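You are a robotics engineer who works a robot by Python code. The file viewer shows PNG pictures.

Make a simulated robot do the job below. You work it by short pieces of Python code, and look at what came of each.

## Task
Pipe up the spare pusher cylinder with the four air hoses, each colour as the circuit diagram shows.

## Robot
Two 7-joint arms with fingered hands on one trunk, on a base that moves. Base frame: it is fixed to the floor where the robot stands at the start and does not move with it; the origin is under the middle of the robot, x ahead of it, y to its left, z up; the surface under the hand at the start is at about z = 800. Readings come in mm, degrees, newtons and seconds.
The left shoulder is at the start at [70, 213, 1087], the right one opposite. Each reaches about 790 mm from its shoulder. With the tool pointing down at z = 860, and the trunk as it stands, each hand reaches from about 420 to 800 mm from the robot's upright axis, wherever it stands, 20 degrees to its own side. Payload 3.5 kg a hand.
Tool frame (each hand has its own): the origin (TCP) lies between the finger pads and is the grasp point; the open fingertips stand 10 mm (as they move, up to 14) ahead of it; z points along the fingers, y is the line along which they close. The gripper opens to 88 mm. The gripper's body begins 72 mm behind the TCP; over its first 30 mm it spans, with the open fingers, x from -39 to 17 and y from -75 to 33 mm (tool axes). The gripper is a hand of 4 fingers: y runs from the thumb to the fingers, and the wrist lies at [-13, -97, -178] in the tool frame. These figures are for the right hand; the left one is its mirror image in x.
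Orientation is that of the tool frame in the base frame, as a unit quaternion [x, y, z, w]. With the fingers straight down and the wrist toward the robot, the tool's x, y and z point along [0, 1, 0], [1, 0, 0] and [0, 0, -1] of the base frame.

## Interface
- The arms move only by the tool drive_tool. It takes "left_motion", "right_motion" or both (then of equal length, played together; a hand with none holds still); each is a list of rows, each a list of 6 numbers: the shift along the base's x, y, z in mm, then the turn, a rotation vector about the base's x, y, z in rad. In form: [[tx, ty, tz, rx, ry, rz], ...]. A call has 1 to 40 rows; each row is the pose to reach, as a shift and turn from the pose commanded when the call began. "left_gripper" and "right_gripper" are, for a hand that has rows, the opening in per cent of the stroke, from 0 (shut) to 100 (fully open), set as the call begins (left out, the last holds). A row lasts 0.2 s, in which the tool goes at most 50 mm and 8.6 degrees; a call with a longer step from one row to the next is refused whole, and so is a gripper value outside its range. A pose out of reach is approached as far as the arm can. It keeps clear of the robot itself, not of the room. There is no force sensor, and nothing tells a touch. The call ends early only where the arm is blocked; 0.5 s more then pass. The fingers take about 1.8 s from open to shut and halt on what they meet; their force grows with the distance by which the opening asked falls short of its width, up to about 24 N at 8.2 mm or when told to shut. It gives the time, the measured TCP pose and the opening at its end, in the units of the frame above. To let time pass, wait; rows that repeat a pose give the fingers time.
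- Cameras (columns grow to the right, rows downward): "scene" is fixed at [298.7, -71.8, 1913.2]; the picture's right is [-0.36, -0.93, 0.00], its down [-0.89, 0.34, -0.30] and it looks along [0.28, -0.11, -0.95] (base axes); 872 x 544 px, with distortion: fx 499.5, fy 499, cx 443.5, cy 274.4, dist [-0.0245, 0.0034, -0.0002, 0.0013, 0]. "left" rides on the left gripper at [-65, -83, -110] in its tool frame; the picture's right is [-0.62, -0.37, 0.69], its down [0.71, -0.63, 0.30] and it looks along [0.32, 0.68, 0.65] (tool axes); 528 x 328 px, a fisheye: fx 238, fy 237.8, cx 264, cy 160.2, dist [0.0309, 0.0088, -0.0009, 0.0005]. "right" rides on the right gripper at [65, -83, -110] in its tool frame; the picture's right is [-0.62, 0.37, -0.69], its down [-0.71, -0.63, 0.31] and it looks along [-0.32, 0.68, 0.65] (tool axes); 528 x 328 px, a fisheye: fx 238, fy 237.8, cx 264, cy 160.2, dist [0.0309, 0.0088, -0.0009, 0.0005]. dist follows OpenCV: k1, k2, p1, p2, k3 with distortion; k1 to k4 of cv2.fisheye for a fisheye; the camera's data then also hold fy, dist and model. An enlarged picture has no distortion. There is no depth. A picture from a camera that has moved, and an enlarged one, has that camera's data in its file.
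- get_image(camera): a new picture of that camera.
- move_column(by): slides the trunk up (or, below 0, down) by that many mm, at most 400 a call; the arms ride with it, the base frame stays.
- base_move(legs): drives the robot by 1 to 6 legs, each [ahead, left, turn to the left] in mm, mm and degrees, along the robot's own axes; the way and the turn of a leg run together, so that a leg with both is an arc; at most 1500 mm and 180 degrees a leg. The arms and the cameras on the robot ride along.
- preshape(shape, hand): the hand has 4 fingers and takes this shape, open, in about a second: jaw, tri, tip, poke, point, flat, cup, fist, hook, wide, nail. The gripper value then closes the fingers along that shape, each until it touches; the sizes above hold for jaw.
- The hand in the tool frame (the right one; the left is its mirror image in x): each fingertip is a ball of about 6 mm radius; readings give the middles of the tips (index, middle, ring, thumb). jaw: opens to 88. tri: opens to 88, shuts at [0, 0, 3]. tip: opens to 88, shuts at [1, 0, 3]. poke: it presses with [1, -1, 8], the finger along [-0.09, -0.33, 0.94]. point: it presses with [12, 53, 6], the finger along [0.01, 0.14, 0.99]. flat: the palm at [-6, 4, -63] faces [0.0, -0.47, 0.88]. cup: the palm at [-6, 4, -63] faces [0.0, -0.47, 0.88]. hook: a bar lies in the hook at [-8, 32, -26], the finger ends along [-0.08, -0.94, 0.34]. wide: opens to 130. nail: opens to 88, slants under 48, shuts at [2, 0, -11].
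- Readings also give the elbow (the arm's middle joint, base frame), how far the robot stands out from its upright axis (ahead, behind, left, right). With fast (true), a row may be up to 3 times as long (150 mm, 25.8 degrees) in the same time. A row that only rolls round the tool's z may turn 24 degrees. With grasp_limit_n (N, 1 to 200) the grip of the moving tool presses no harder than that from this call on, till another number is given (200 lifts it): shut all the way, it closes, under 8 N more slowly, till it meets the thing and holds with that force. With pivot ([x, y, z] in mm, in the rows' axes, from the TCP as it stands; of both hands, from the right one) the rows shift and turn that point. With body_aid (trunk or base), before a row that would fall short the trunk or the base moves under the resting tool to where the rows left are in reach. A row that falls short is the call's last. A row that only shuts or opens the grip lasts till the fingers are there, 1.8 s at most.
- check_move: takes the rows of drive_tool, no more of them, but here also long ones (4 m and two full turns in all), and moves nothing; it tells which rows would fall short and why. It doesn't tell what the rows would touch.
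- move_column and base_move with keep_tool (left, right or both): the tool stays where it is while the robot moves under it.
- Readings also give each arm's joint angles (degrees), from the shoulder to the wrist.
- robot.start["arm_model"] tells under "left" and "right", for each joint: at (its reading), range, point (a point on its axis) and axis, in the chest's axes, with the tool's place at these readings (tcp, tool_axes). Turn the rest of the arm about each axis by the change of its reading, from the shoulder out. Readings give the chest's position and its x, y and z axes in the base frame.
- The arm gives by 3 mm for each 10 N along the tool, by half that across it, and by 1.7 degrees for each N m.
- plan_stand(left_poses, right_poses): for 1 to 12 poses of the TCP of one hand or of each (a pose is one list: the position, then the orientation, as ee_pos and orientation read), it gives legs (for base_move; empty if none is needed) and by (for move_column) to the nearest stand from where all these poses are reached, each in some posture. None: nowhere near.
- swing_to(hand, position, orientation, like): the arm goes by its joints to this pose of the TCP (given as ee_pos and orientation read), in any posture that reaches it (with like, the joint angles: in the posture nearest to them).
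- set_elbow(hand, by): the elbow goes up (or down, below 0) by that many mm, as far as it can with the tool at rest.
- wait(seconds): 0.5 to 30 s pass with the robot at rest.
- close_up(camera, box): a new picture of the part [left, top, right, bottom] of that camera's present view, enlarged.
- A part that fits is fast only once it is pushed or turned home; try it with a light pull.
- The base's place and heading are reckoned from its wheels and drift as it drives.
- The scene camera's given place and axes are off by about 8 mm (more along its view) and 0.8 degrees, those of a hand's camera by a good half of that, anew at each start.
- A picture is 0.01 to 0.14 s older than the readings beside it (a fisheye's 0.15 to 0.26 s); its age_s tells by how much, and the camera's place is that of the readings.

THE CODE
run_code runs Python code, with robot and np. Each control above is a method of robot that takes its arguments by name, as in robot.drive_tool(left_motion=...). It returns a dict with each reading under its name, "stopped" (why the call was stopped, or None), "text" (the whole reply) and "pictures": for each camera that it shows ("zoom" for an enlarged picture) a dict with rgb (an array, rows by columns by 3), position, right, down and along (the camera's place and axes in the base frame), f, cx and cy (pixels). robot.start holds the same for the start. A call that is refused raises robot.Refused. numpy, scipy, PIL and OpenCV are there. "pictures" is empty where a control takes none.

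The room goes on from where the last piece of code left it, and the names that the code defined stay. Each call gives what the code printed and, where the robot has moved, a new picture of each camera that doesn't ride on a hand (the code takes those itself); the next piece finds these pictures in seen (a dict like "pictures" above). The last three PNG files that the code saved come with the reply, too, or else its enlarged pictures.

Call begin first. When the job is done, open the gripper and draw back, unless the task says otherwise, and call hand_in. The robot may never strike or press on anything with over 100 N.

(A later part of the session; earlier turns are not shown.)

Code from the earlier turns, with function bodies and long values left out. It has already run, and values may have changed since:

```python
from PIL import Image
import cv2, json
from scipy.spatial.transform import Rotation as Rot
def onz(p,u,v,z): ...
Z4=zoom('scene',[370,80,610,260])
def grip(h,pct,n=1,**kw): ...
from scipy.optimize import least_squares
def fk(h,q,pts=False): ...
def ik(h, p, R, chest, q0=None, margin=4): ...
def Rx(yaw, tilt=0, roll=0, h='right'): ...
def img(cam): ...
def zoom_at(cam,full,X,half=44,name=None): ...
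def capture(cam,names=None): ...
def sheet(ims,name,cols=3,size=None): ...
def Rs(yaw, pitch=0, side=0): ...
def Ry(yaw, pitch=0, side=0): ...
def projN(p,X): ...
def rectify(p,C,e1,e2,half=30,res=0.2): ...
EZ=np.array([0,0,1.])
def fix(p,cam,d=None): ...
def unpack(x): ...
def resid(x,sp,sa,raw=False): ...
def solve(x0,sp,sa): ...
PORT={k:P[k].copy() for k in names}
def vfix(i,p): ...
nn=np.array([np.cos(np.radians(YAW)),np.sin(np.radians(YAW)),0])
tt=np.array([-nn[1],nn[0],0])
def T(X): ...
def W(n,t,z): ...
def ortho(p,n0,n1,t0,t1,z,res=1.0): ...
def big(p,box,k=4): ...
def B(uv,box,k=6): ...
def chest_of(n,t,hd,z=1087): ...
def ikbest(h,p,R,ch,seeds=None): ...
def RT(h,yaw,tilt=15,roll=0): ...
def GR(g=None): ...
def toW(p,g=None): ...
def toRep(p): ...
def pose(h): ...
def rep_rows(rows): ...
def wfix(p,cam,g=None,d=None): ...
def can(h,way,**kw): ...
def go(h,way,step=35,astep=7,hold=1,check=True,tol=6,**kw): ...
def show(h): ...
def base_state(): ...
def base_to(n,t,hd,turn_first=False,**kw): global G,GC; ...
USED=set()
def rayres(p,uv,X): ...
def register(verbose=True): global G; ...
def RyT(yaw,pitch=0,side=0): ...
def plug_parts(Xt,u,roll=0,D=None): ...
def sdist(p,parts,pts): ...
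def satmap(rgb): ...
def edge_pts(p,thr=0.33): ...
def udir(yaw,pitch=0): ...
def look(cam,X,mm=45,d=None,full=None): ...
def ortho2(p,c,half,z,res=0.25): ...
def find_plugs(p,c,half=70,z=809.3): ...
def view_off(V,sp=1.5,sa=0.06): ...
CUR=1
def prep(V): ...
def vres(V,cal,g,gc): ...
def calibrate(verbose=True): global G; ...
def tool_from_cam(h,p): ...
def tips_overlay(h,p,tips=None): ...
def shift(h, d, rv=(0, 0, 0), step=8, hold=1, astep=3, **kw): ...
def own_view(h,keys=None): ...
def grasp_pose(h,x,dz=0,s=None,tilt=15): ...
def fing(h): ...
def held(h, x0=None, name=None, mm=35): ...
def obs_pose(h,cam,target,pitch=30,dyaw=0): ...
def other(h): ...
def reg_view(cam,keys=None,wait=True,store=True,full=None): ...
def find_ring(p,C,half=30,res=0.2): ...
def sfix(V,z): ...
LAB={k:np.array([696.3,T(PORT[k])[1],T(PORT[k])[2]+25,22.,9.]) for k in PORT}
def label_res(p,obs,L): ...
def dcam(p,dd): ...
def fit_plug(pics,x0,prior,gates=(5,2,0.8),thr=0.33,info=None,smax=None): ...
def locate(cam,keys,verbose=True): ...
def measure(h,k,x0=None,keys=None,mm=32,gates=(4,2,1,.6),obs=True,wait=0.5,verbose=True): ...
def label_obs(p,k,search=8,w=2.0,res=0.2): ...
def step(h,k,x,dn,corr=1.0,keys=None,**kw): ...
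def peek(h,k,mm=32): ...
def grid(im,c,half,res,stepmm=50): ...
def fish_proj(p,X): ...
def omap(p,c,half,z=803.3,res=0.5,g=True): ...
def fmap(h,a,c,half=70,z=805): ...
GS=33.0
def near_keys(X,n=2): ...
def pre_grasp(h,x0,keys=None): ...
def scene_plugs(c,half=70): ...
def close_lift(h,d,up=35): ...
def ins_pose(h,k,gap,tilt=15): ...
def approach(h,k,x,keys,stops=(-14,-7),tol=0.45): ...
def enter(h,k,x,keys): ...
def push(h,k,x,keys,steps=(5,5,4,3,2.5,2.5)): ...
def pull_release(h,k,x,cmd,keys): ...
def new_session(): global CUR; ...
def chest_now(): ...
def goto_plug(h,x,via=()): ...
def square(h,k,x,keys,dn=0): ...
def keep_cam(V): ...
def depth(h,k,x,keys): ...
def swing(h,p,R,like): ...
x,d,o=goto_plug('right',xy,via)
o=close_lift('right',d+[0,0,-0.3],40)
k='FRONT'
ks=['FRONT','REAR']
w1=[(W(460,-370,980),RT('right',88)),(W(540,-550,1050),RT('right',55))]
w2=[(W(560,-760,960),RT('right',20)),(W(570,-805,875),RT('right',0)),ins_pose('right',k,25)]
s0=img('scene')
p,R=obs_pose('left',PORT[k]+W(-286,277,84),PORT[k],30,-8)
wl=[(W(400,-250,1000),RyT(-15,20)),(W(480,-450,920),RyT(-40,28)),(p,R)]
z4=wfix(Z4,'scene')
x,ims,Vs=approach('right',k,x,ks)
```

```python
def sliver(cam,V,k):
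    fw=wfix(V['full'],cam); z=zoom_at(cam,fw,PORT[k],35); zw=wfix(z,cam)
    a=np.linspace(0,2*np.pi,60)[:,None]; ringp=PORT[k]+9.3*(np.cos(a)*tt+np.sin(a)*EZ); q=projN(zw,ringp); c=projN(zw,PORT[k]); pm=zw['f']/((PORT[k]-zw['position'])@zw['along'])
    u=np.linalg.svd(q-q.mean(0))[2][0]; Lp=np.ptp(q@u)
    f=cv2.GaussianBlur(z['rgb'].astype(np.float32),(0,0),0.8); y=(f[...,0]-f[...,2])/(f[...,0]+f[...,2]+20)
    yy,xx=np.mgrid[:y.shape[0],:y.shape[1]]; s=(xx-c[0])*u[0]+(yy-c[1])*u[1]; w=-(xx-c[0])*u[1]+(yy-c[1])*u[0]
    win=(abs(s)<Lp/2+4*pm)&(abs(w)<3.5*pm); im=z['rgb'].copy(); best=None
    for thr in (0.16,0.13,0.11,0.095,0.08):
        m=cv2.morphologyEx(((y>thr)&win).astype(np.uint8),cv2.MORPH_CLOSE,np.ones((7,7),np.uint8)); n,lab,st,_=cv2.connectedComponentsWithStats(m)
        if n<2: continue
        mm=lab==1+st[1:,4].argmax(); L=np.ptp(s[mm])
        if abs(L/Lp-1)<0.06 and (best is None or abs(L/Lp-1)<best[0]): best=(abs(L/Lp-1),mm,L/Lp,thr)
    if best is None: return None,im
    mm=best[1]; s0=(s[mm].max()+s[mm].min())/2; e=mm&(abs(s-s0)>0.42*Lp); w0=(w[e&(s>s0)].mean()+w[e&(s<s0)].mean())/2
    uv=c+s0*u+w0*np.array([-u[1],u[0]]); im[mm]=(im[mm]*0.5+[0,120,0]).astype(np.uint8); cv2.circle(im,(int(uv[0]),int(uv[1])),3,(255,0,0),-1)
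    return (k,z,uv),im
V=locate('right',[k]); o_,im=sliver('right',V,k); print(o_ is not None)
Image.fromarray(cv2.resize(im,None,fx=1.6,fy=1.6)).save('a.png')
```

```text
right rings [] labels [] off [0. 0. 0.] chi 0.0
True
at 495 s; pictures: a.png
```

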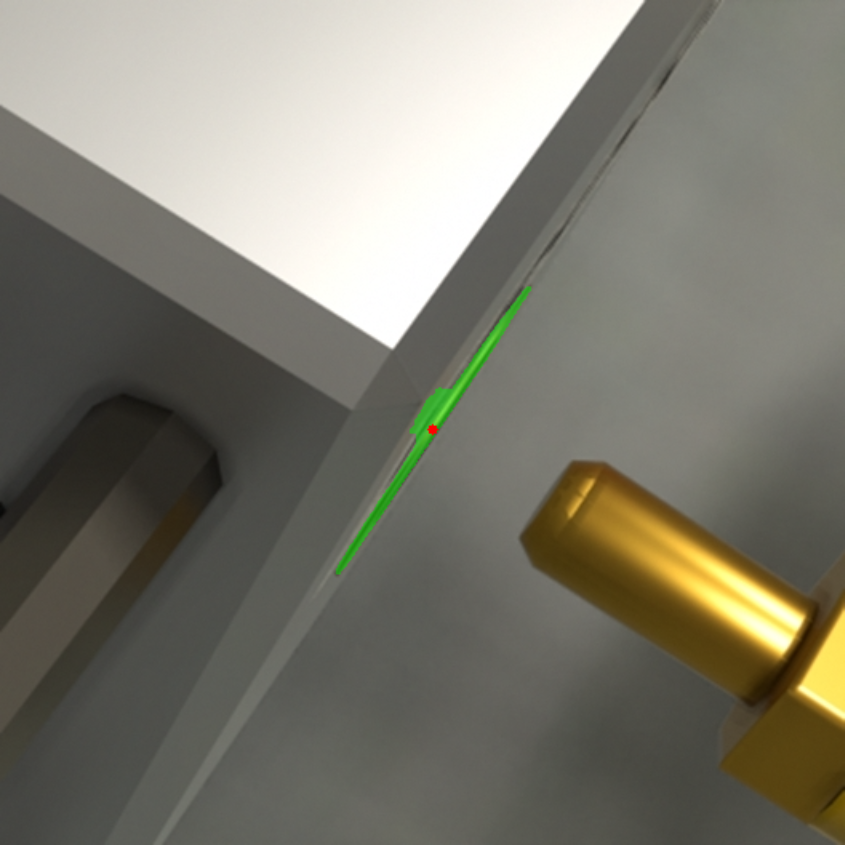

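```python
def locate(cam,keys,verbose=True):
    f=img(cam); fw=wfix(f,cam); V=dict(cam=cam,full=f,obs=[],lab=[],dbg=[],s=CUR)
    for k in keys:
        C=PORT[k]+15*EZ; d=C-fw['position']; dist=np.linalg.norm(d); sn=d@nn/dist
        if dist>600 or sn<0.0: continue
        o=None
        if sn>0.06:
            z=zoom_at(cam,fw,C,float(np.clip(238*42/dist,30,120)))
            if z is None: continue
            zw=wfix(z,cam)
            o,im=label_obs(zw,k,search=float(np.clip(3.0/sn+2,7,28))); V['dbg'].append(im)
            if o and (len(o)>=16 or sn>0.3): V['lab'].append((k,z,o))
            if sn>0.3 and k not in USED:
                r,im=find_ring(zw,PORT[k],half=22)
                if r is not None: V['obs'].append((k,z,r[0]))
        if sn<0.15 and dist<200 and k not in USED:
            o_,im=sliver(cam,V,k); V['dbg'].append(im)
            if o_ is not None: V['obs'].append(o_)
    def res(d,a=0.1,b=0.1,rob=True):
        o=[d/[1.5,1.5,1.5,.06,.06,.06]]
        for k,z,uv in V['obs']: o.append(np.array(rayres(wfix(z,cam,None,d),uv,PORT[k]))/a)
        for k,z,ob in V['lab']:
            r=label_res(wfix(z,cam,None,d),ob,LAB[k])/b; o.append(np.sign(r)*np.sqrt(2*(np.sqrt(1+r*r)-1)) if rob else r)
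        return np.concatenate(o)
    s=least_squares(res,np.zeros(6),method='lm',jac=lambda x:np.array([(res(x+1e-3*v)-res(x-1e-3*v))/2e-3 for v in np.eye(6)]).T); V['d']=s.x; V['ok']=bool(V['obs'] or V['lab'])
    J=np.array([(res(s.x+1e-3*v,.15,.2,False)-res(s.x,.15,.2,False))/1e-3 for v in np.eye(6)]).T; V['info']=J.T@J
    if verbose: print(' ',cam,'rings',[o[0] for o in V['obs']],'labels',[(o[0],len(o[2])) for o in V['lab']],'off',T(wfix(f,cam,None,s.x)['position']-fw['position']),'chi',round(2*s.cost,1))
    return V
x0=np.r_[T(PORT[k])+[-7.2,0.4,0.5],-0.4,2.2,x[5]]
x,pics,ims,Vs=measure('right',k,x0,keys=ks,wait=0)
sheet(ims,'a.png',2)
```

```text
right rings ['FRONT'] labels [] off [-0.02 -0.85  0.53] chi 0.5
  left rings [] labels [('FRONT', 16)] off [-0.19  0.99  0.08] chi 0.9
tip-port [-7.3   0.39  0.23] sd [0.15 0.22 0.12] yaw,pitch [0.57 2.47] tool [ 655.84 -790.08  845.38] in hand [30.29 -4.   13.21]
at 495 s; pictures: a.png
```

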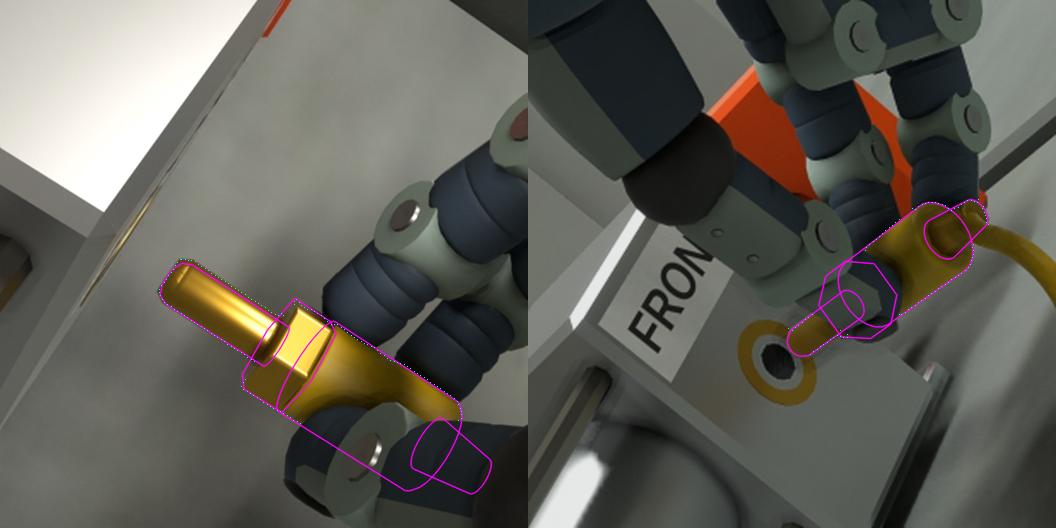

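```python
def level(h,x):
    u=udir(x[3],x[4]); ax=np.cross(u,nn); rv=ax/np.linalg.norm(ax)*np.arcsin(np.linalg.norm(ax))
    r_=-GS*nn+4*EZ; shift(h,T(Rot.from_rotvec(rv).apply(r_)-r_),rv,astep=1)
xa=x.copy()
x,o1=enter('right',k,x,ks)
assert x[0]-T(PORT[k])[0]>3
level('right',xa)
x,cmd,o2=push('right',k,x,ks); print(cmd)
sheet(o1+o2,'a.png',4,(400,400))
```

```text
depth 4.14 +- 0.17 False yaw,pitch [0.04 2.52] tool [-29.06  -1.34   4.05] 8.8 [[8.7, 8.0, 2.6], [-7.8, 10.5, 3.4], [-20.9, -4.1, -55.0], [-0.2, -11.5, 2.3]]
depth 9.87 +- 0.2 False yaw,pitch [-0.05  0.77] tool [-23.8   -0.06   7.15] 7.7 [[5.7, 7.7, 3.2], [-7.0, 9.2, 3.4], [-20.9, -4.1, -55.0], [0.3, -11.1, 2.4]]
depth 10.72 +- 0.21 False yaw,pitch [-0.01  0.5 ] tool [-20.76  -1.11   6.85] 7.7 [[6.6, 7.3, 2.6], [-7.0, 9.2, 3.4], [-20.9, -4.1, -55.0], [-0.6, -10.8, 1.6]]
depth 12.11 +- 0.21 False yaw,pitch [-0.06  1.17] tool [-19.48  -0.91   5.85] 7.2 [[6.6, 7.3, 2.6], [-7.0, 9.2, 3.4], [-20.9, -4.1, -55.0], [-2.9, -10.8, 1.4]]
depth 16.48 +- 0.22 False yaw,pitch [-0.03  2.06] tool [-14.04  -1.02   5.15] 7.1 [[6.6, 7.3, 2.6], [-8.9, 9.7, 3.2], [-20.9, -4.1, -55.0], [-1.3, -10.3, 2.8]]
depth 16.59 +- 0.21 False yaw,pitch [-0.08  2.21] tool [-11.38  -0.23   7.65] 7.7 [[7.1, 6.0, 3.1], [-6.6, 9.7, 3.3], [-21.2, -5.2, -50.5], [-0.1, -10.4, 2.0]]
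25.0
at 505 s; pictures: scene, a.png
```

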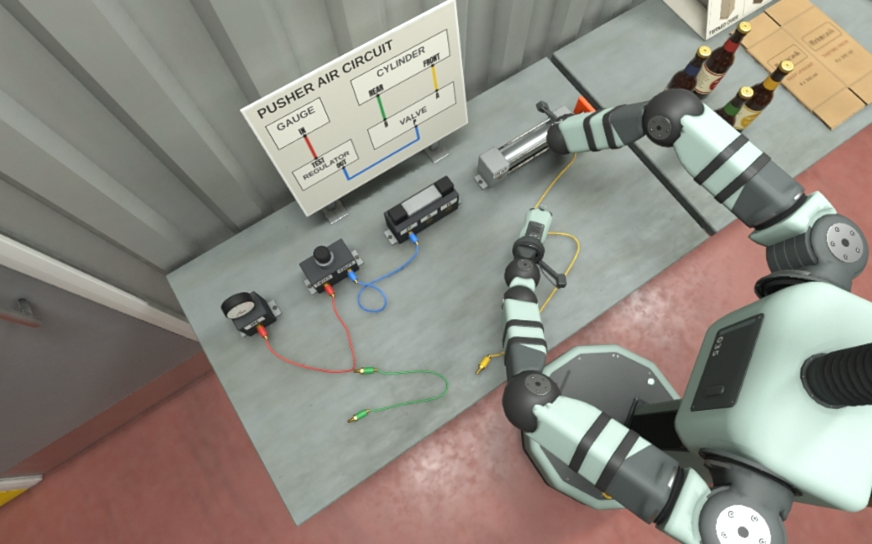

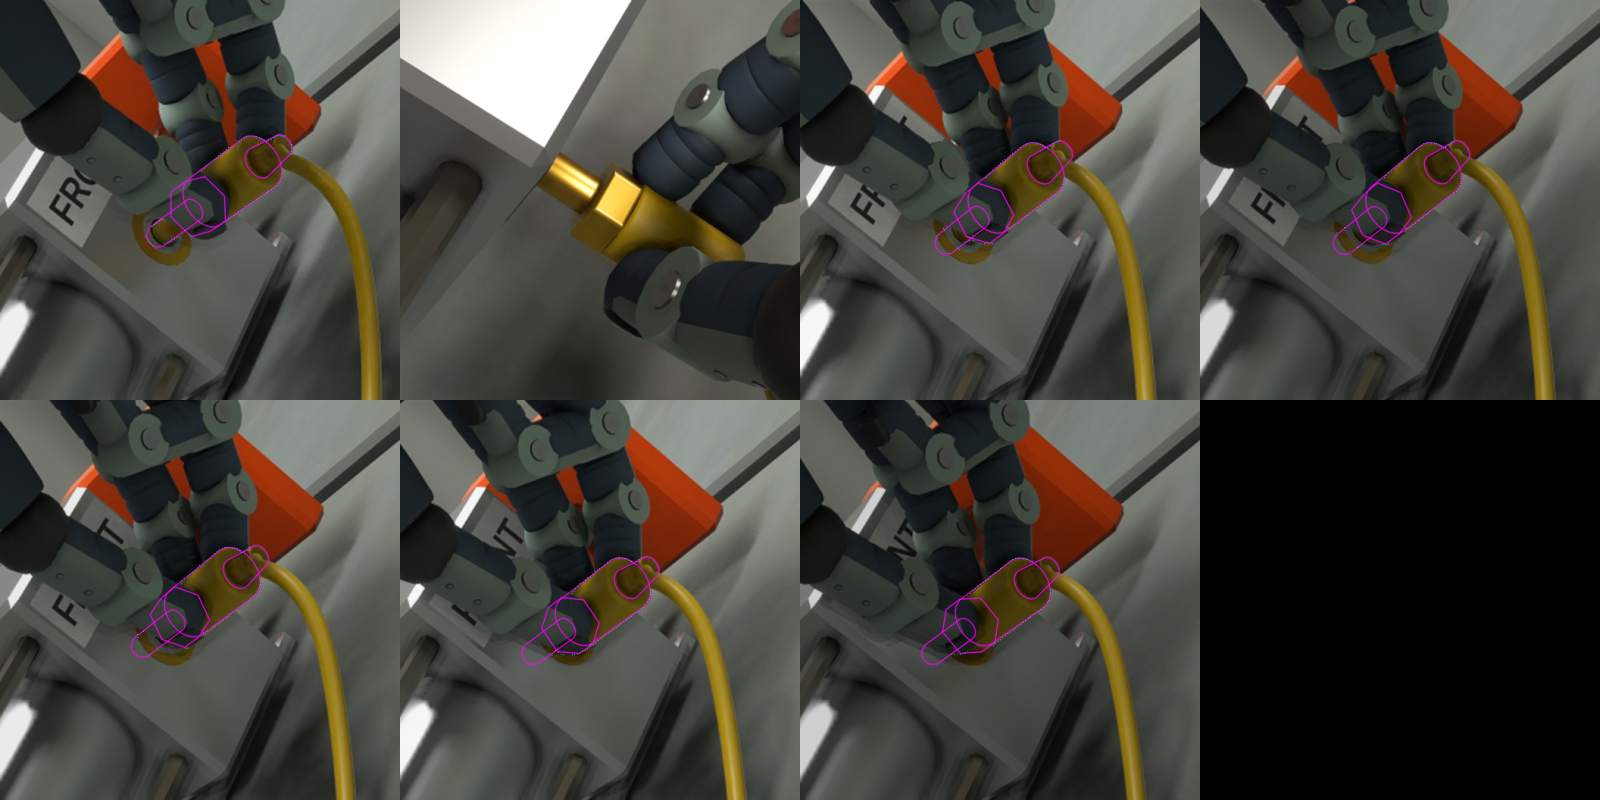

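```python
x,o=pull_release('right',k,x,cmd,ks)
sheet(o,'a.png',3)
```

```text
depth 15.33 +- 0.21 False yaw,pitch [-0.08  1.94] tool [-18.51   0.5    7.55] 8.4 [[6.7, 6.4, 3.0], [-7.4, 9.4, 2.3], [-21.0, -5.4, -51.8], [1.5, -8.8, 1.5]]
510.7 27.8 [[7.4, 18.6, 3.3], [-6.7, 18.7, 2.4], [-20.7, -5.7, -47.0], [0.8, -19.9, 2.5]]
depth 15.62 +- 0.21 True yaw,pitch [-0.1   1.67] tool [-71.35  -2.06  80.45] 28.0 [[7.4, 18.6, 3.3], [-7.8, 19.5, 4.2], [-20.3, -5.9, -46.3], [0.8, -19.9, 2.5]]
at 514 s; pictures: scene, a.png
```

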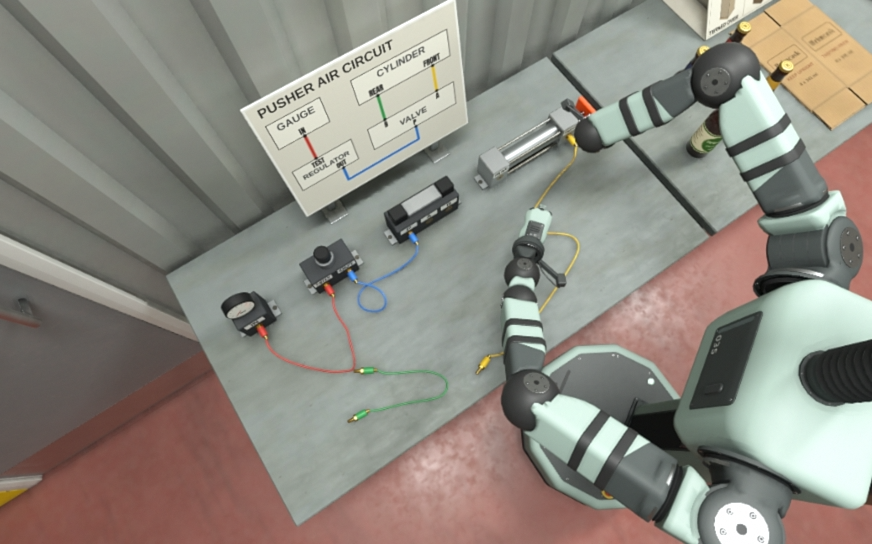

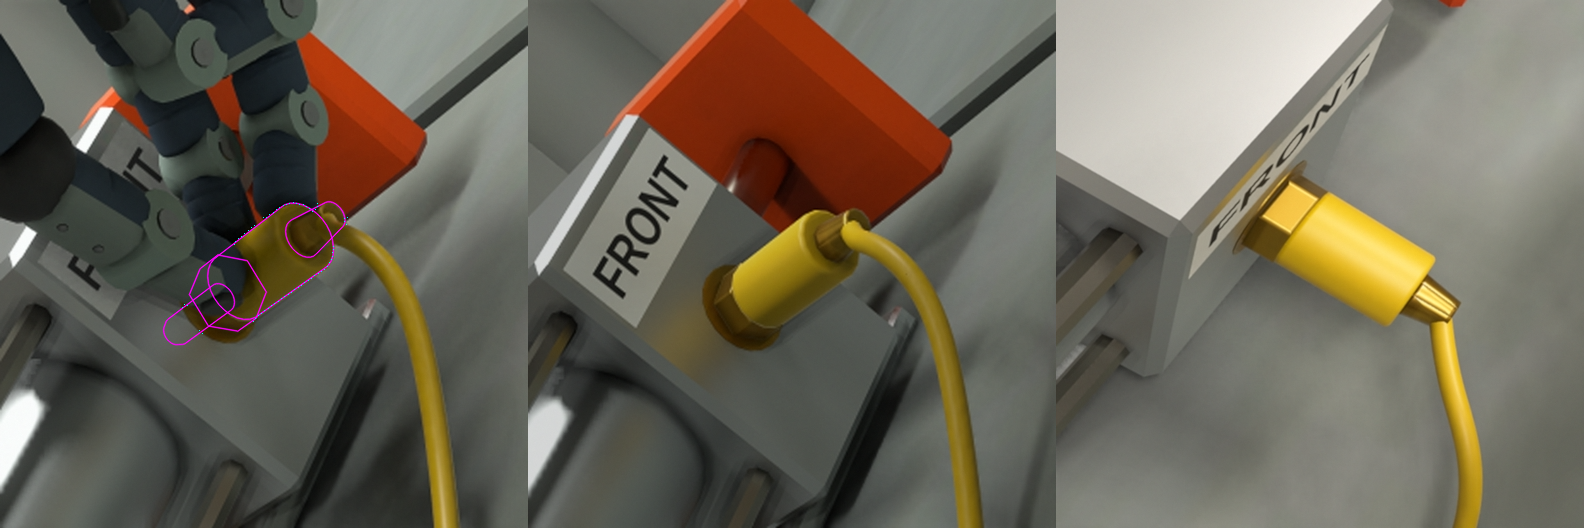

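```python
def seat(k,cams=('left','right'),keys=None):
    pics=[]
    for c in cams:
        if c=='scene': pics.append(look('scene',PORT[k]-15*nn,45)); continue
        V=locate(c,keys or [k]); pics.append(look(c,PORT[k]-15*nn,32,V['d'],V['full']))
    x0=np.r_[T(PORT[k])+[16,0,0],0,0,0]
    x,sd,ims=fit_plug(pics,x0,np.array([3,1,1,3,3,60]),gates=(2,1,.6,.5))
    print(k,'tip-port',x[:3]-T(PORT[k]),'sd',sd[:3],'yaw,pitch',x[3:5]); return ims
sheet(seat('FRONT'),'a.png',2)
```

```text
left rings [] labels [('FRONT', 20)] off [-0.15  1.81 -0.28] chi 2.1
  right rings [] labels [('FRONT', 23)] off [ 0.53 -1.18  1.15] chi 1.8
FRONT tip-port [15.78  0.66  1.69] sd [0.07 0.13 0.18] yaw,pitch [0.77 4.13]
at 514 s; pictures: a.png
```

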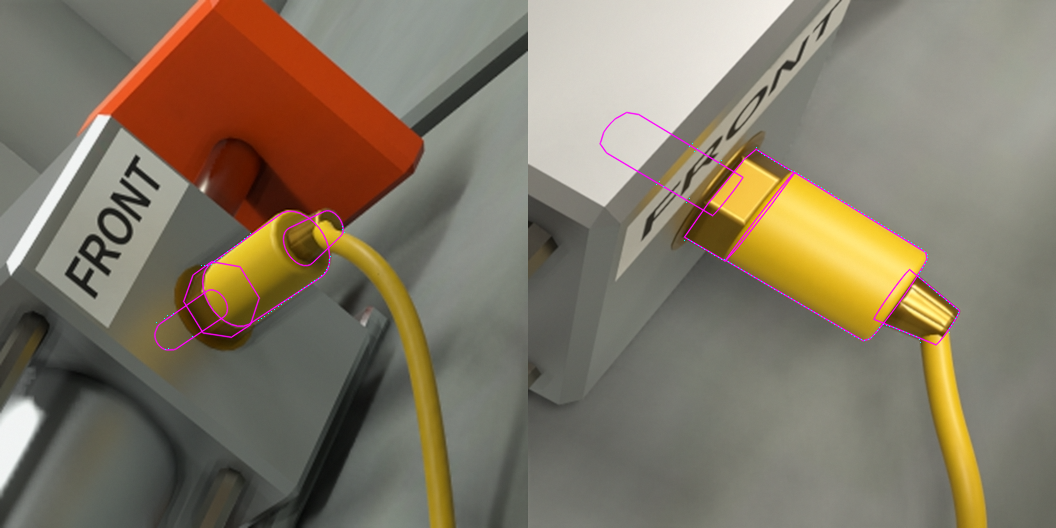

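```python
go('left',[(W(480,-450,940),RyT(-40,25)),(W(400,-230,1010),RyT(-15,15)),(W(330,-100,1030),RyT(10,10))],step=35); show('left')
go('right',[(W(580,-650,940),RT('right',40,10)),(W(520,-450,930),RT('right',85,10))],step=30)
ys=scene_plugs(W(360,-295,808),55)
via=[(W(450,-360,900),RT('right',100,10))]
print(can('right',via+[grasp_pose('right',ys[0],70),grasp_pose('right',ys[0],0)]))
```

```text
left T [ 331.72 -100.7  1030.99] yaw -79.9 tilt -0.2 roll 9.7 open 4.7 q [129.9, 71.3, 47.8, 118.8, 38.5, 12.0, -66.3] elb [ -66.  -83. 1273.] None
scene plug [ 345.36 -264.58  808.4   109.41    0.02   11.15]
every row is in reach
at 522 s; pictures: scene, 1432_zoom.png
```

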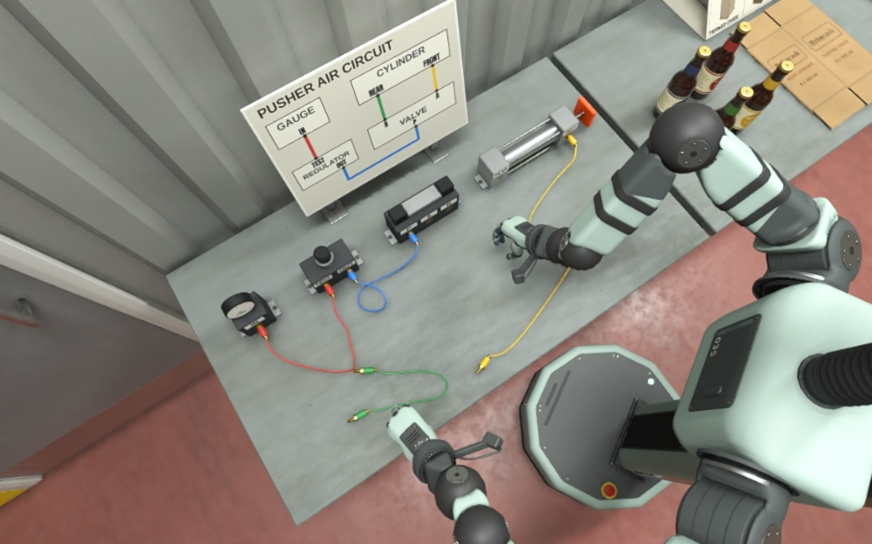

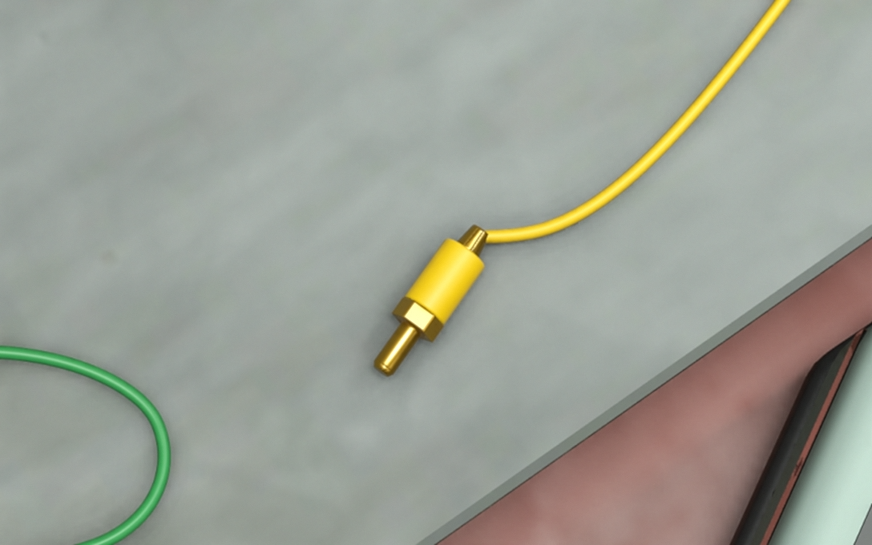

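```python
x,d,o=goto_plug('right',ys[0],via)
sheet(o,'a.png',2)
```

```text
right T [ 354.93 -294.44  835.29] yaw 109.7 tilt 15.2 roll 0.1 open 28.0 q [94.0, -13.8, 54.8, 94.4, 59.6, 38.2, 33.6] elb [ 382. -529. 1207.] None
  right rings ['A'] labels [('P', 24), ('A', 24)] off [-1.97 -0.77 -0.86] chi 3.9
plug [ 345.27 -264.33  808.65  109.76   -0.27    7.63] tool [ 355.07 -294.43  835.95] shift [  1.36  -0.97 -23.55] turn [-0.12 -0.03  0.24]
  right rings ['A'] labels [('P', 24), ('A', 24)] off [-0.16 -0.25 -0.65] chi 5.1
plug [ 345.8  -264.16  808.6   109.06    0.14    2.04] tool [ 357.05 -296.46  815.59] shift [-0.48  1.1  -3.19] turn [-0.13  0.05 -0.47]
at 528 s; pictures: scene, a.png
```

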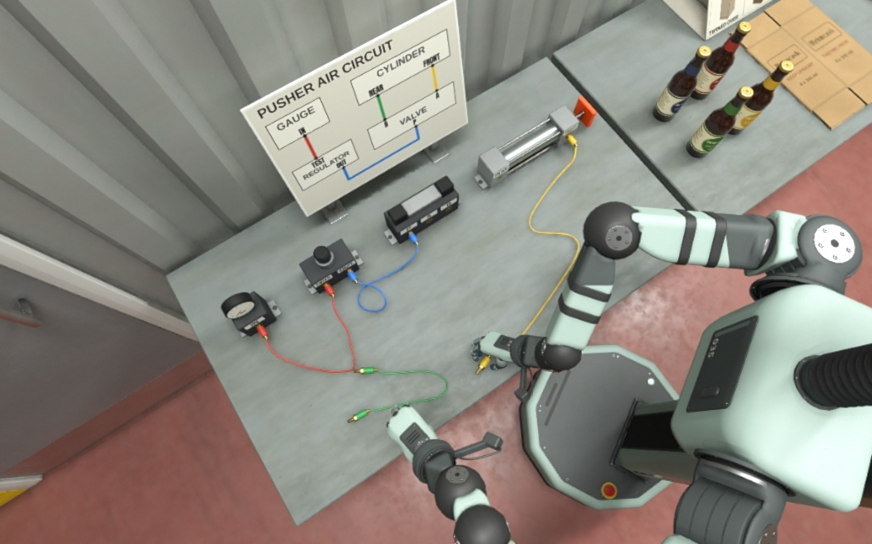

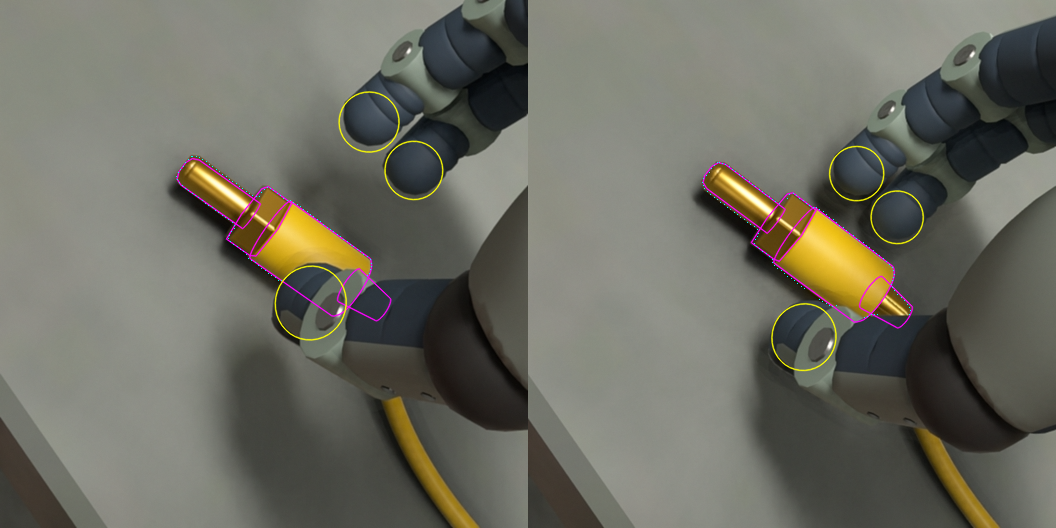

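```python
o=close_lift('right',d+[0,0,-0.3],45)
w1=[(W(450,-300,870),RT('right',90)),(W(560,-345,870),RT('right',55))]
print(can('right',w1)); go('right',w1,step=14,astep=4); show('right'); fing('right')
base_to(20,-275,28,keep_tool='right'); new_session(); show('right'); show('left'); fing('right')
reg_view('right')
sheet(o+[img('right')['rgb']],'a.png',3)
```

```text
531.4 10.7 [[8.0, 8.7, 4.0], [-6.6, 9.2, 3.1], [-21.2, -6.3, -51.7], [0.2, -12.1, 2.1]]
534.7 9.9 [[8.0, 8.7, 4.0], [-6.6, 9.2, 3.1], [-20.7, -3.9, -54.7], [0.1, -12.5, 2.0]]
every row is in reach
right T [ 560.69 -343.39  871.49] yaw 55.1 tilt 14.9 roll -0.1 open 9.9 q [89.6, -13.9, 56.8, 49.3, 78.2, 16.1, 46.1] elb [ 380. -528. 1187.] None
538.4 9.9 [[8.0, 8.7, 4.0], [-6.6, 9.2, 3.1], [-20.7, -3.9, -54.7], [0.1, -12.5, 2.0]]
base [  19.4 -273.4   28.4] None
right T [ 560.57 -343.47  871.39] yaw 55.2 tilt 14.9 roll -0.1 open 10.4 q [102.9, 43.7, 46.7, 122.0, 78.1, 43.4, 60.3] elb [ 473. -493. 1234.] None
left T [ 341.62  212.6  1030.59] yaw -80.4 tilt -0.1 roll 9.8 open 4.7 q [132.6, 70.9, 47.1, 118.8, 39.9, 10.7, -65.1] elb [ -57.  234. 1267.] None
546.0 10.4 [[7.9, 9.0, 2.0], [-6.6, 9.2, 3.1], [-20.7, -3.9, -54.7], [0.1, -12.5, 2.0]]
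right sees ['A', 'B']
at 547 s; pictures: scene, a.png
```

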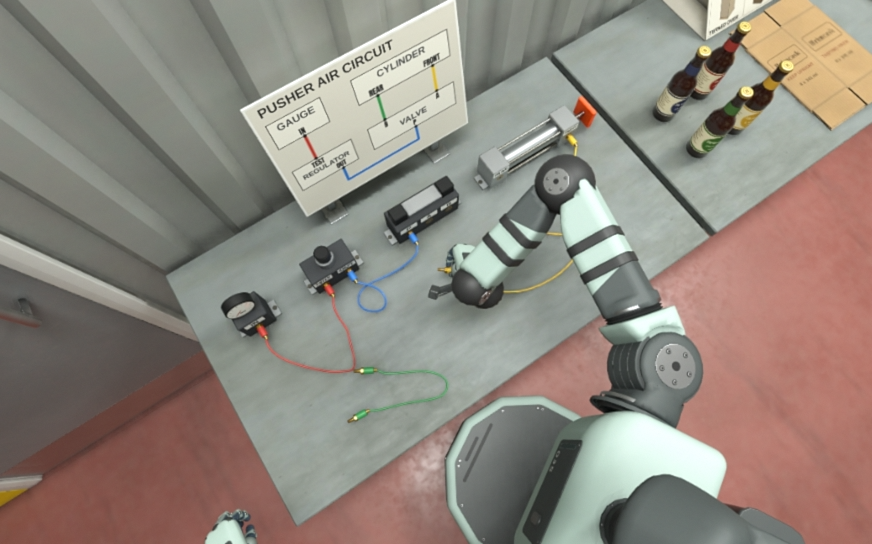

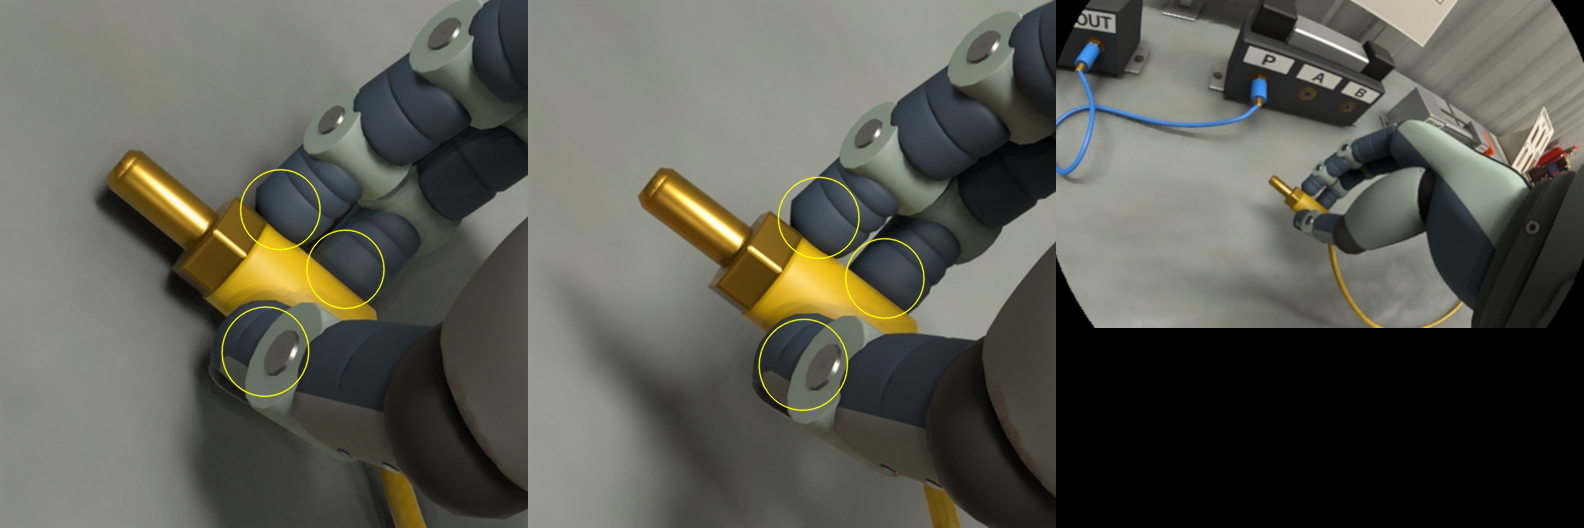

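```python
k='A';ks=['A','P','B']
calibrate()
p,R=obs_pose('left',PORT[k]+W(-286,277,84),PORT[k],30,-10)
wl=[(W(420,100,990),RyT(-20,20)),(W(480,-50,920),RyT(-45,28)),(p,R)]
print(can('left',wl)); go('left',wl,step=35); show('left'); reg_view('left'); calibrate()
w=[(W(600,-374,855),RT('right',15)),ins_pose('right',k,25)]
print(can('right',w)); go('right',w,step=14,astep=4); show('right'); fing('right')
x,pics,ims,Vs=measure('right',k,keys=ks); keep_cam(Vs[1])
sheet(ims+[Vs[1]['full']['rgb']],'a.png',3)
```

```text
chi 113 212 L [-3.08  3.54  3.33 -0.16 -0.46 -0.37] [0.52 0.41 0.43] R [-1.24 -0.09  0.06 -0.    0.07  0.26] [0.48 0.43 0.41] G0 [-0.03  0.44  0.84  0.23] G [-1.27  8.67  7.83  0.24] [0.2  0.97 2.4  0.55] last d [ 0.04 -0.04 -0.06  0.    0.    0.  ]
every row is in reach
left T [ 539.02 -159.43  871.84] yaw -144.1 tilt -0.2 roll 29.9 open 4.7 q [81.6, 9.5, 54.7, 70.8, -14.3, -17.0, -93.9] elb [ 228.  103. 1141.] None
left sees ['A', 'B']
chi 117 216 L [-3.11  3.54  3.34 -0.17 -0.44 -0.36] [0.51 0.41 0.43] R [-1.24 -0.06  0.03 -0.    0.07  0.26] [0.48 0.43 0.41] G0 [-0.03  0.47  0.84  0.23] G [-1.27  8.93  7.73  0.14] [0.16 0.85 1.73 0.53] last d [ 0.44  0.39  0.26 -0.03  0.02  0.03]
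every row is in reach
right T [ 636.62 -374.22  847.44] yaw 0.2 tilt 15.2 roll 0.5 open 10.0 q [101.7, 15.9, 26.2, 79.4, 70.1, -7.6, 91.4] elb [ 469. -356. 1235.] None
555.6 10.0 [[6.0, 8.4, 2.7], [-7.3, 9.1, 3.4], [-20.7, -3.9, -54.7], [-0.8, -11.9, 1.8]]
  right rings [] labels [('A', 24)] off [-0.48 -0.53 -0.9 ] chi 0.9
  left rings ['A'] labels [('A', 24), ('P', 24)] off [-0.52  0.17 -0.21] chi 9.6
tip-port [-27.35   4.76   1.68] sd [0.17 0.3  0.2 ] yaw,pitch [2.77 1.99] tool [ 637.32 -372.86  847.35] in hand [29.22 -3.9  12.57]
at 556 s; pictures: scene, a.png
```

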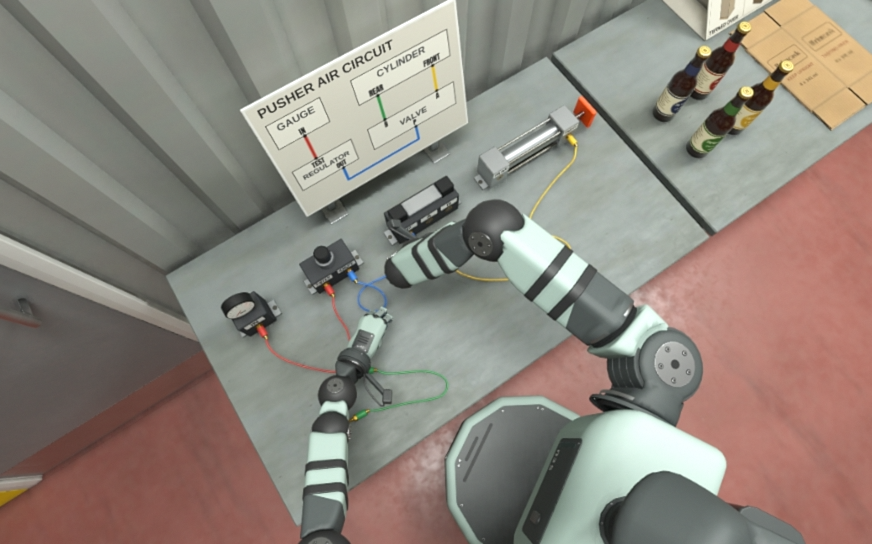

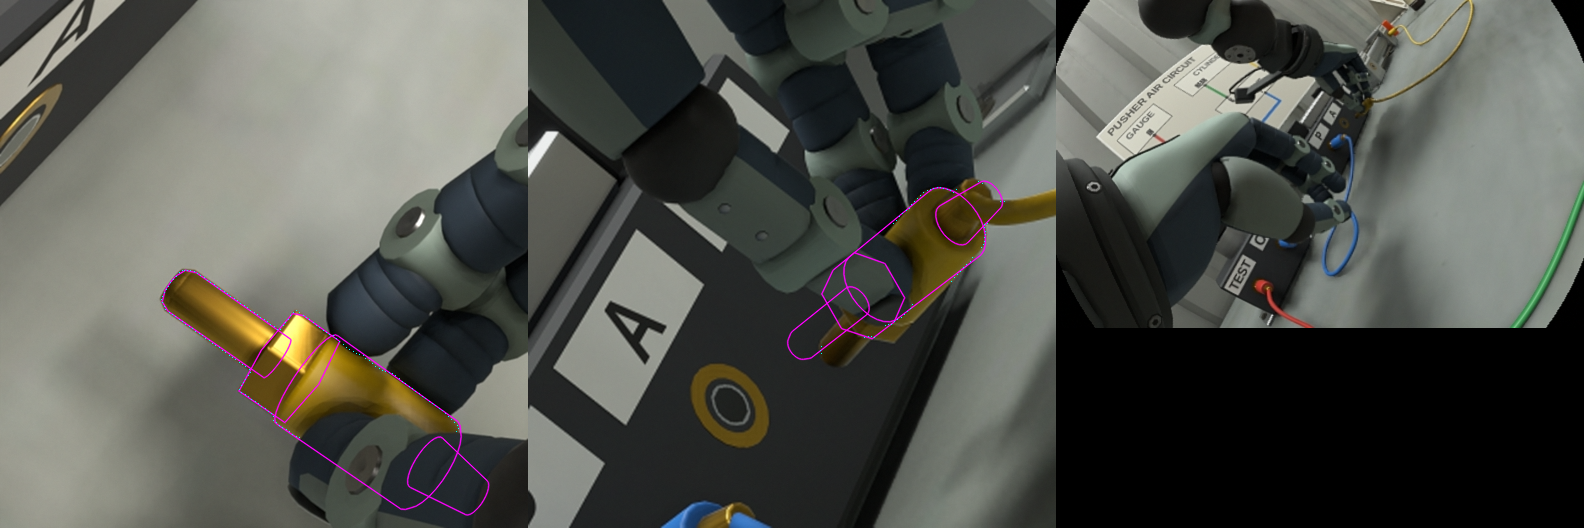

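```python
def inliers(pics,x):
    n=[]
    for p in pics:
        e=edge_pts(p); s=(W(*x[:3])-p['position'])@p['along']/p['f']
        d,i=sdist(p,plug_parts(W(*x[:3]),udir(x[3],x[4]),np.radians(x[5])),e); n.append(int((abs(d*s)<0.5).sum()))
    return n
def measure0(h,k,keys):
    x,pics,ims,Vs=measure(h,k,keys=keys); best=(sum(inliers(pics,x)),x); P,R=tool_from_cam(h,pics[0]); print(inliers(pics,x))
    for yw,pt in [(0,-5),(-3 if h=='right' else 3,-9),(3 if h=='right' else -3,-5)]:
        x0=np.r_[T(P-4*EZ+GS*udir(yw,pt)),yw,pt,0]
        y,sd,im=fit_plug(pics,x0,np.array([4,4,4,8,8,60]),gates=(4,2,1,.6)); n=inliers(pics,y); print(y[:3]-T(PORT[k]),y[3:5],n)
        if sum(n)>best[0]: best=(sum(n),y)
    return measure(h,k,best[1],keys=keys,wait=0,gates=(2,1,.6))
x,pics,ims,Vs=measure0('right',k,ks); keep_cam(Vs[1])
sheet(ims,'a.png',2)
```

```text
right rings [] labels [('A', 24)] off [-0.5  -0.51 -0.81] chi 0.8
  left rings ['A'] labels [('A', 24), ('P', 24)] off [-0.53  0.17 -0.2 ] chi 9.6
tip-port [-27.36   4.71   1.64] sd [0.17 0.3  0.21] yaw,pitch [2.73 1.93] tool [ 637.31 -372.9   847.32] in hand [29.21 -3.89 12.59]
[297, 107]
[-27.39   0.17  -5.11] [-3.82 -8.02] [301, 215]
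[-27.39   0.17  -5.11] [-3.82 -8.02] [301, 215]
[-27.39   0.18  -5.11] [-3.81 -8.02] [301, 215]
  right rings [] labels [('A', 24)] off [-0.5  -0.51 -0.81] chi 0.8
  left rings ['A'] labels [('A', 24), ('P', 24)] off [-0.53  0.16 -0.2 ] chi 9.6
tip-port [-27.47   0.17  -5.06] sd [0.18 0.23 0.1 ] yaw,pitch [-3.89 -7.99] tool [ 637.33 -373.07  847.31] in hand [27.32  0.42 19.03]
at 557 s; pictures: scene, a.png
```

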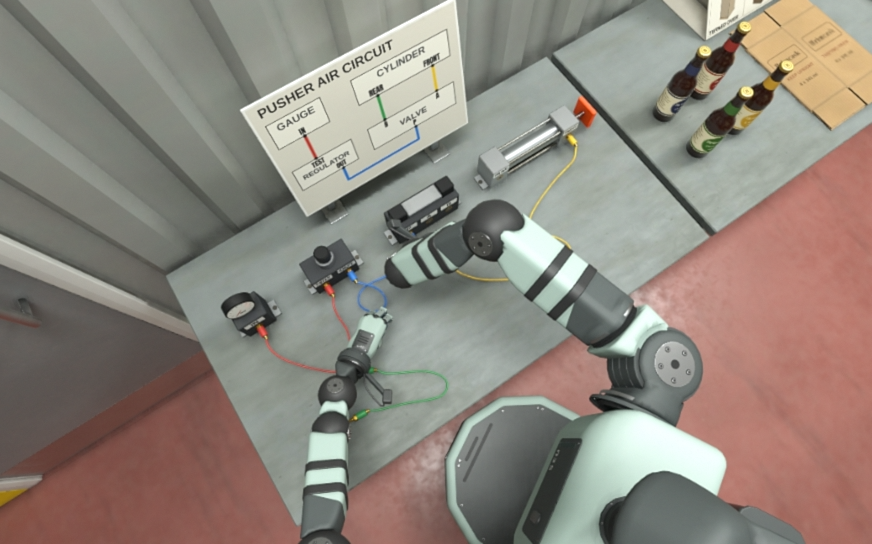

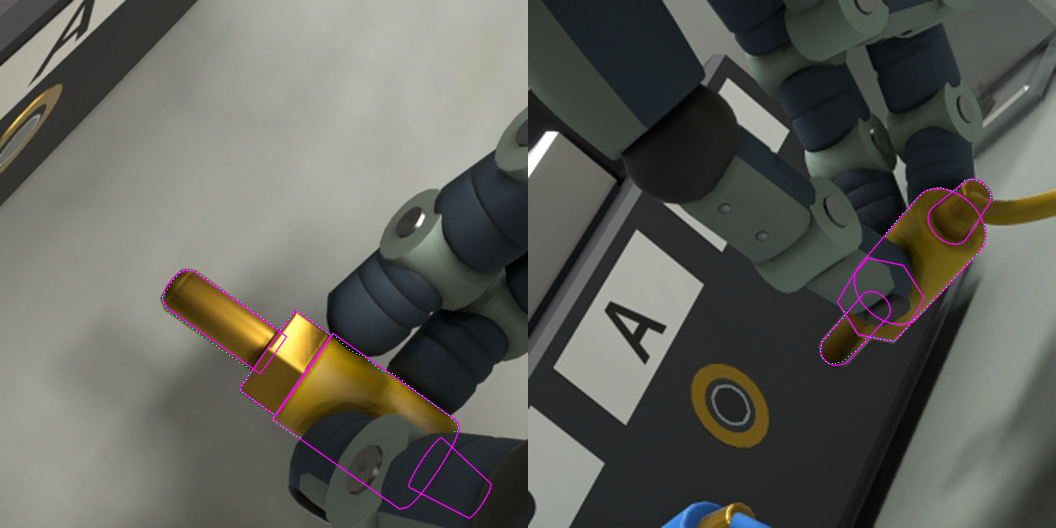

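```python
x,pics,ims,Vs=square('right',k,x,ks,4)
if np.abs(x[3:5]).max()>1.5: x,pics,ims,Vs=square('right',k,x,ks,2)
x,ims,Vs=approach('right',k,x,ks); fing('right'); show('right')
sheet(ims,'a.png',2)
```

```text
right rings [] labels [('A', 24)] off [-0.19 -1.12  0.06] chi 1.3
  left rings ['A'] labels [('A', 24), ('P', 24)] off [-0.57  0.15 -0.19] chi 9.8
tip-port [-23.21  -0.41  -0.48] sd [0.14 0.19 0.1 ] yaw,pitch [-1.64 -0.22] tool [ 639.92 -375.24  847.11] in hand [27.9   1.03 18.81]
  right rings [] labels [('A', 24)] off [-0.43 -0.68  0.9 ] chi 1.9
  left rings ['A'] labels [('A', 24), ('P', 24)] off [-0.49  0.15 -0.2 ] chi 10.0
tip-port [-21.52  -0.88  -0.32] sd [0.14 0.19 0.1 ] yaw,pitch [-0.3   0.12] tool [ 641.47 -376.29  847.19] in hand [28.02  1.2  18.89]
  right rings [] labels [('A', 24)] off [ 1.04 -0.03 -1.09] chi 1.9
  left rings ['A'] labels [('A', 24), ('P', 24)] off [-0.52  0.15 -0.18] chi 10.3
tip-port [-13.46   0.49   0.4 ] sd [0.14 0.19 0.09] yaw,pitch [-0.18  0.11] tool [ 649.48 -375.    847.85] in hand [28.11  1.12 18.83]
  right rings [] labels [('A', 24)] off [ 0.13 -1.59  0.41] chi 2.0
  left rings [] labels [('A', 24), ('P', 24)] off [-0.53  0.18 -0.17] chi 9.6
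tip-port [-7.16  0.08 -0.89] sd [0.13 0.24 0.12] yaw,pitch [0.   0.39] tool [ 655.84 -375.66  846.21] in hand [28.22  0.86 18.47]
  right rings [] labels [('A', 24)] off [ 0.21 -0.41 -0.05] chi 0.3
  left rings [] labels [('A', 24), ('P', 24)] off [-0.65  0.4  -0.14] chi 13.9
tip-port [-6.59 -0.18 -1.06] sd [0.13 0.24 0.12] yaw,pitch [-1.12 -1.05] tool [ 656.4  -375.08  847.21] in hand [27.68  1.75 19.54]
  right rings [] labels [('A', 24)] off [ 0.78  0.38 -0.16] chi 0.6
  left rings [] labels [('A', 24), ('P', 24)] off [-0.72  0.52 -0.13] chi 17.4
tip-port [-5.83 -1.18  0.76] sd [0.12 0.23 0.11] yaw,pitch [-1.2  -1.13] tool [ 657.19 -376.04  849.07] in hand [27.63  1.75 19.6 ]
  right rings [] labels [('A', 24)] off [ 0.15 -1.21  0.04] chi 1.1
  left rings [] labels [('A', 24), ('P', 24)] off [-0.92  0.89 -0.05] chi 35.6
tip-port [-6.1  -0.25 -0.51] sd [0.12 0.23 0.12] yaw,pitch [-1.17 -1.08] tool [ 656.93 -375.1   847.81] in hand [27.63  1.76 19.58]
567.2 8.4 [[6.7, 8.4, 2.7], [-7.5, 8.3, 3.2], [-20.7, -3.9, -54.7], [-0.5, -12.2, 2.4]]
right T [ 657.97 -375.79  847.44] yaw 5.4 tilt 23.1 roll 0.5 open 8.4 q [102.2, 16.4, 24.4, 83.6, 67.4, 3.1, 95.8] elb [ 472. -361. 1240.] None
at 567 s; pictures: scene, a.png
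```

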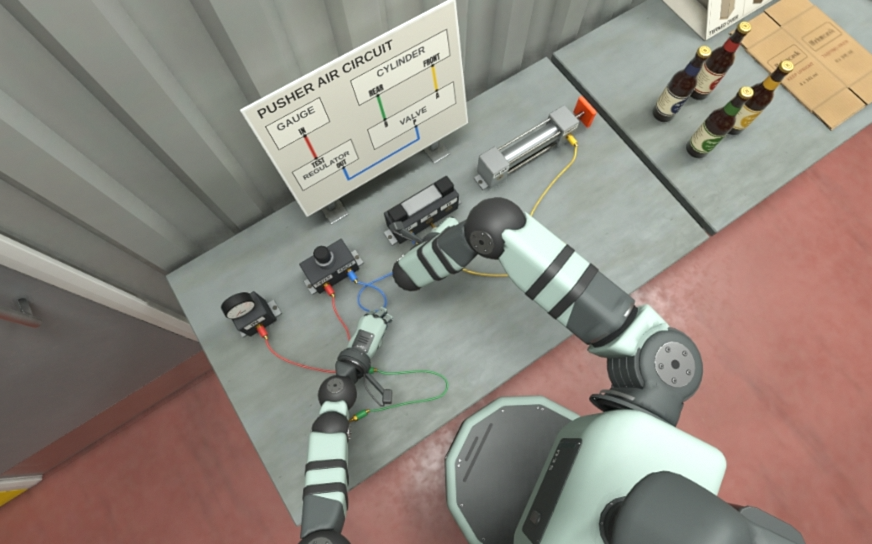

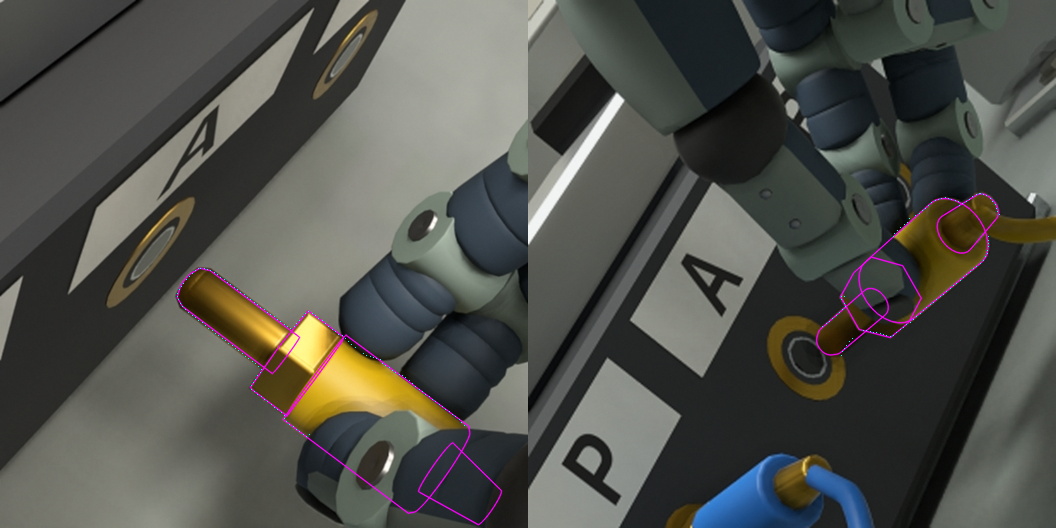

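```python
xa=x.copy(); x[1:3]=T(PORT[k])[1:]+0.5*(x[1:3]-T(PORT[k])[1:])
x,o1=enter('right',k,x,ks)
sheet(o1,'a.png',4,(400,400))
assert x[0]-T(PORT[k])[0]>3
x,cmd,o2=push('right',k,x,ks); print(cmd)
sheet(o1+o2,'a.png',4,(400,400))
```

```text
depth 4.65 +- 0.2 True yaw,pitch [-0.08 -0.2 ] tool [-29.04  -2.65   7.47] 9.5 [[6.7, 8.4, 2.7], [-8.6, 9.3, 2.4], [-20.7, -3.9, -54.7], [0.2, -10.8, 3.1]]
depth 7.56 +- 0.13 True yaw,pitch [ 0.04 -1.13] tool [-24.17  -1.69   7.57] 3.8 [[6.1, 4.8, 1.8], [-5.8, 5.8, 4.5], [-20.8, -5.0, -51.6], [0.5, -6.2, 1.9]]
depth 10.51 +- 0.2 True yaw,pitch [-0.05  1.58] tool [-19.76  -1.33   7.77] 3.6 [[6.1, 4.8, 1.8], [-7.5, 5.4, 3.0], [-20.8, -4.9, -51.3], [1.0, -5.4, 1.4]]
depth 14.64 +- 0.2 True yaw,pitch [-0.01  0.8 ] tool [-19.34  -1.33   7.67] 3.3 [[6.1, 4.8, 1.8], [-7.8, 3.7, 2.2], [-20.8, -4.9, -51.3], [0.0, -4.7, 1.3]]
depth 15.54 +- 0.18 True yaw,pitch [-0.05  0.77] tool [-18.86  -1.45   7.37] 3.9 [[6.1, 4.8, 1.8], [-8.0, 4.2, 1.9], [-20.8, -4.9, -51.3], [0.2, -6.0, 1.0]]
depth 15.74 +- 0.18 True yaw,pitch [-0.01  1.02] tool [-19.39  -1.94   7.17] 4.1 [[6.1, 4.8, 1.8], [-8.0, 4.2, 1.9], [-20.8, -4.9, -51.3], [0.2, -6.0, 1.0]]
25.0
at 577 s; pictures: scene, a.png
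```

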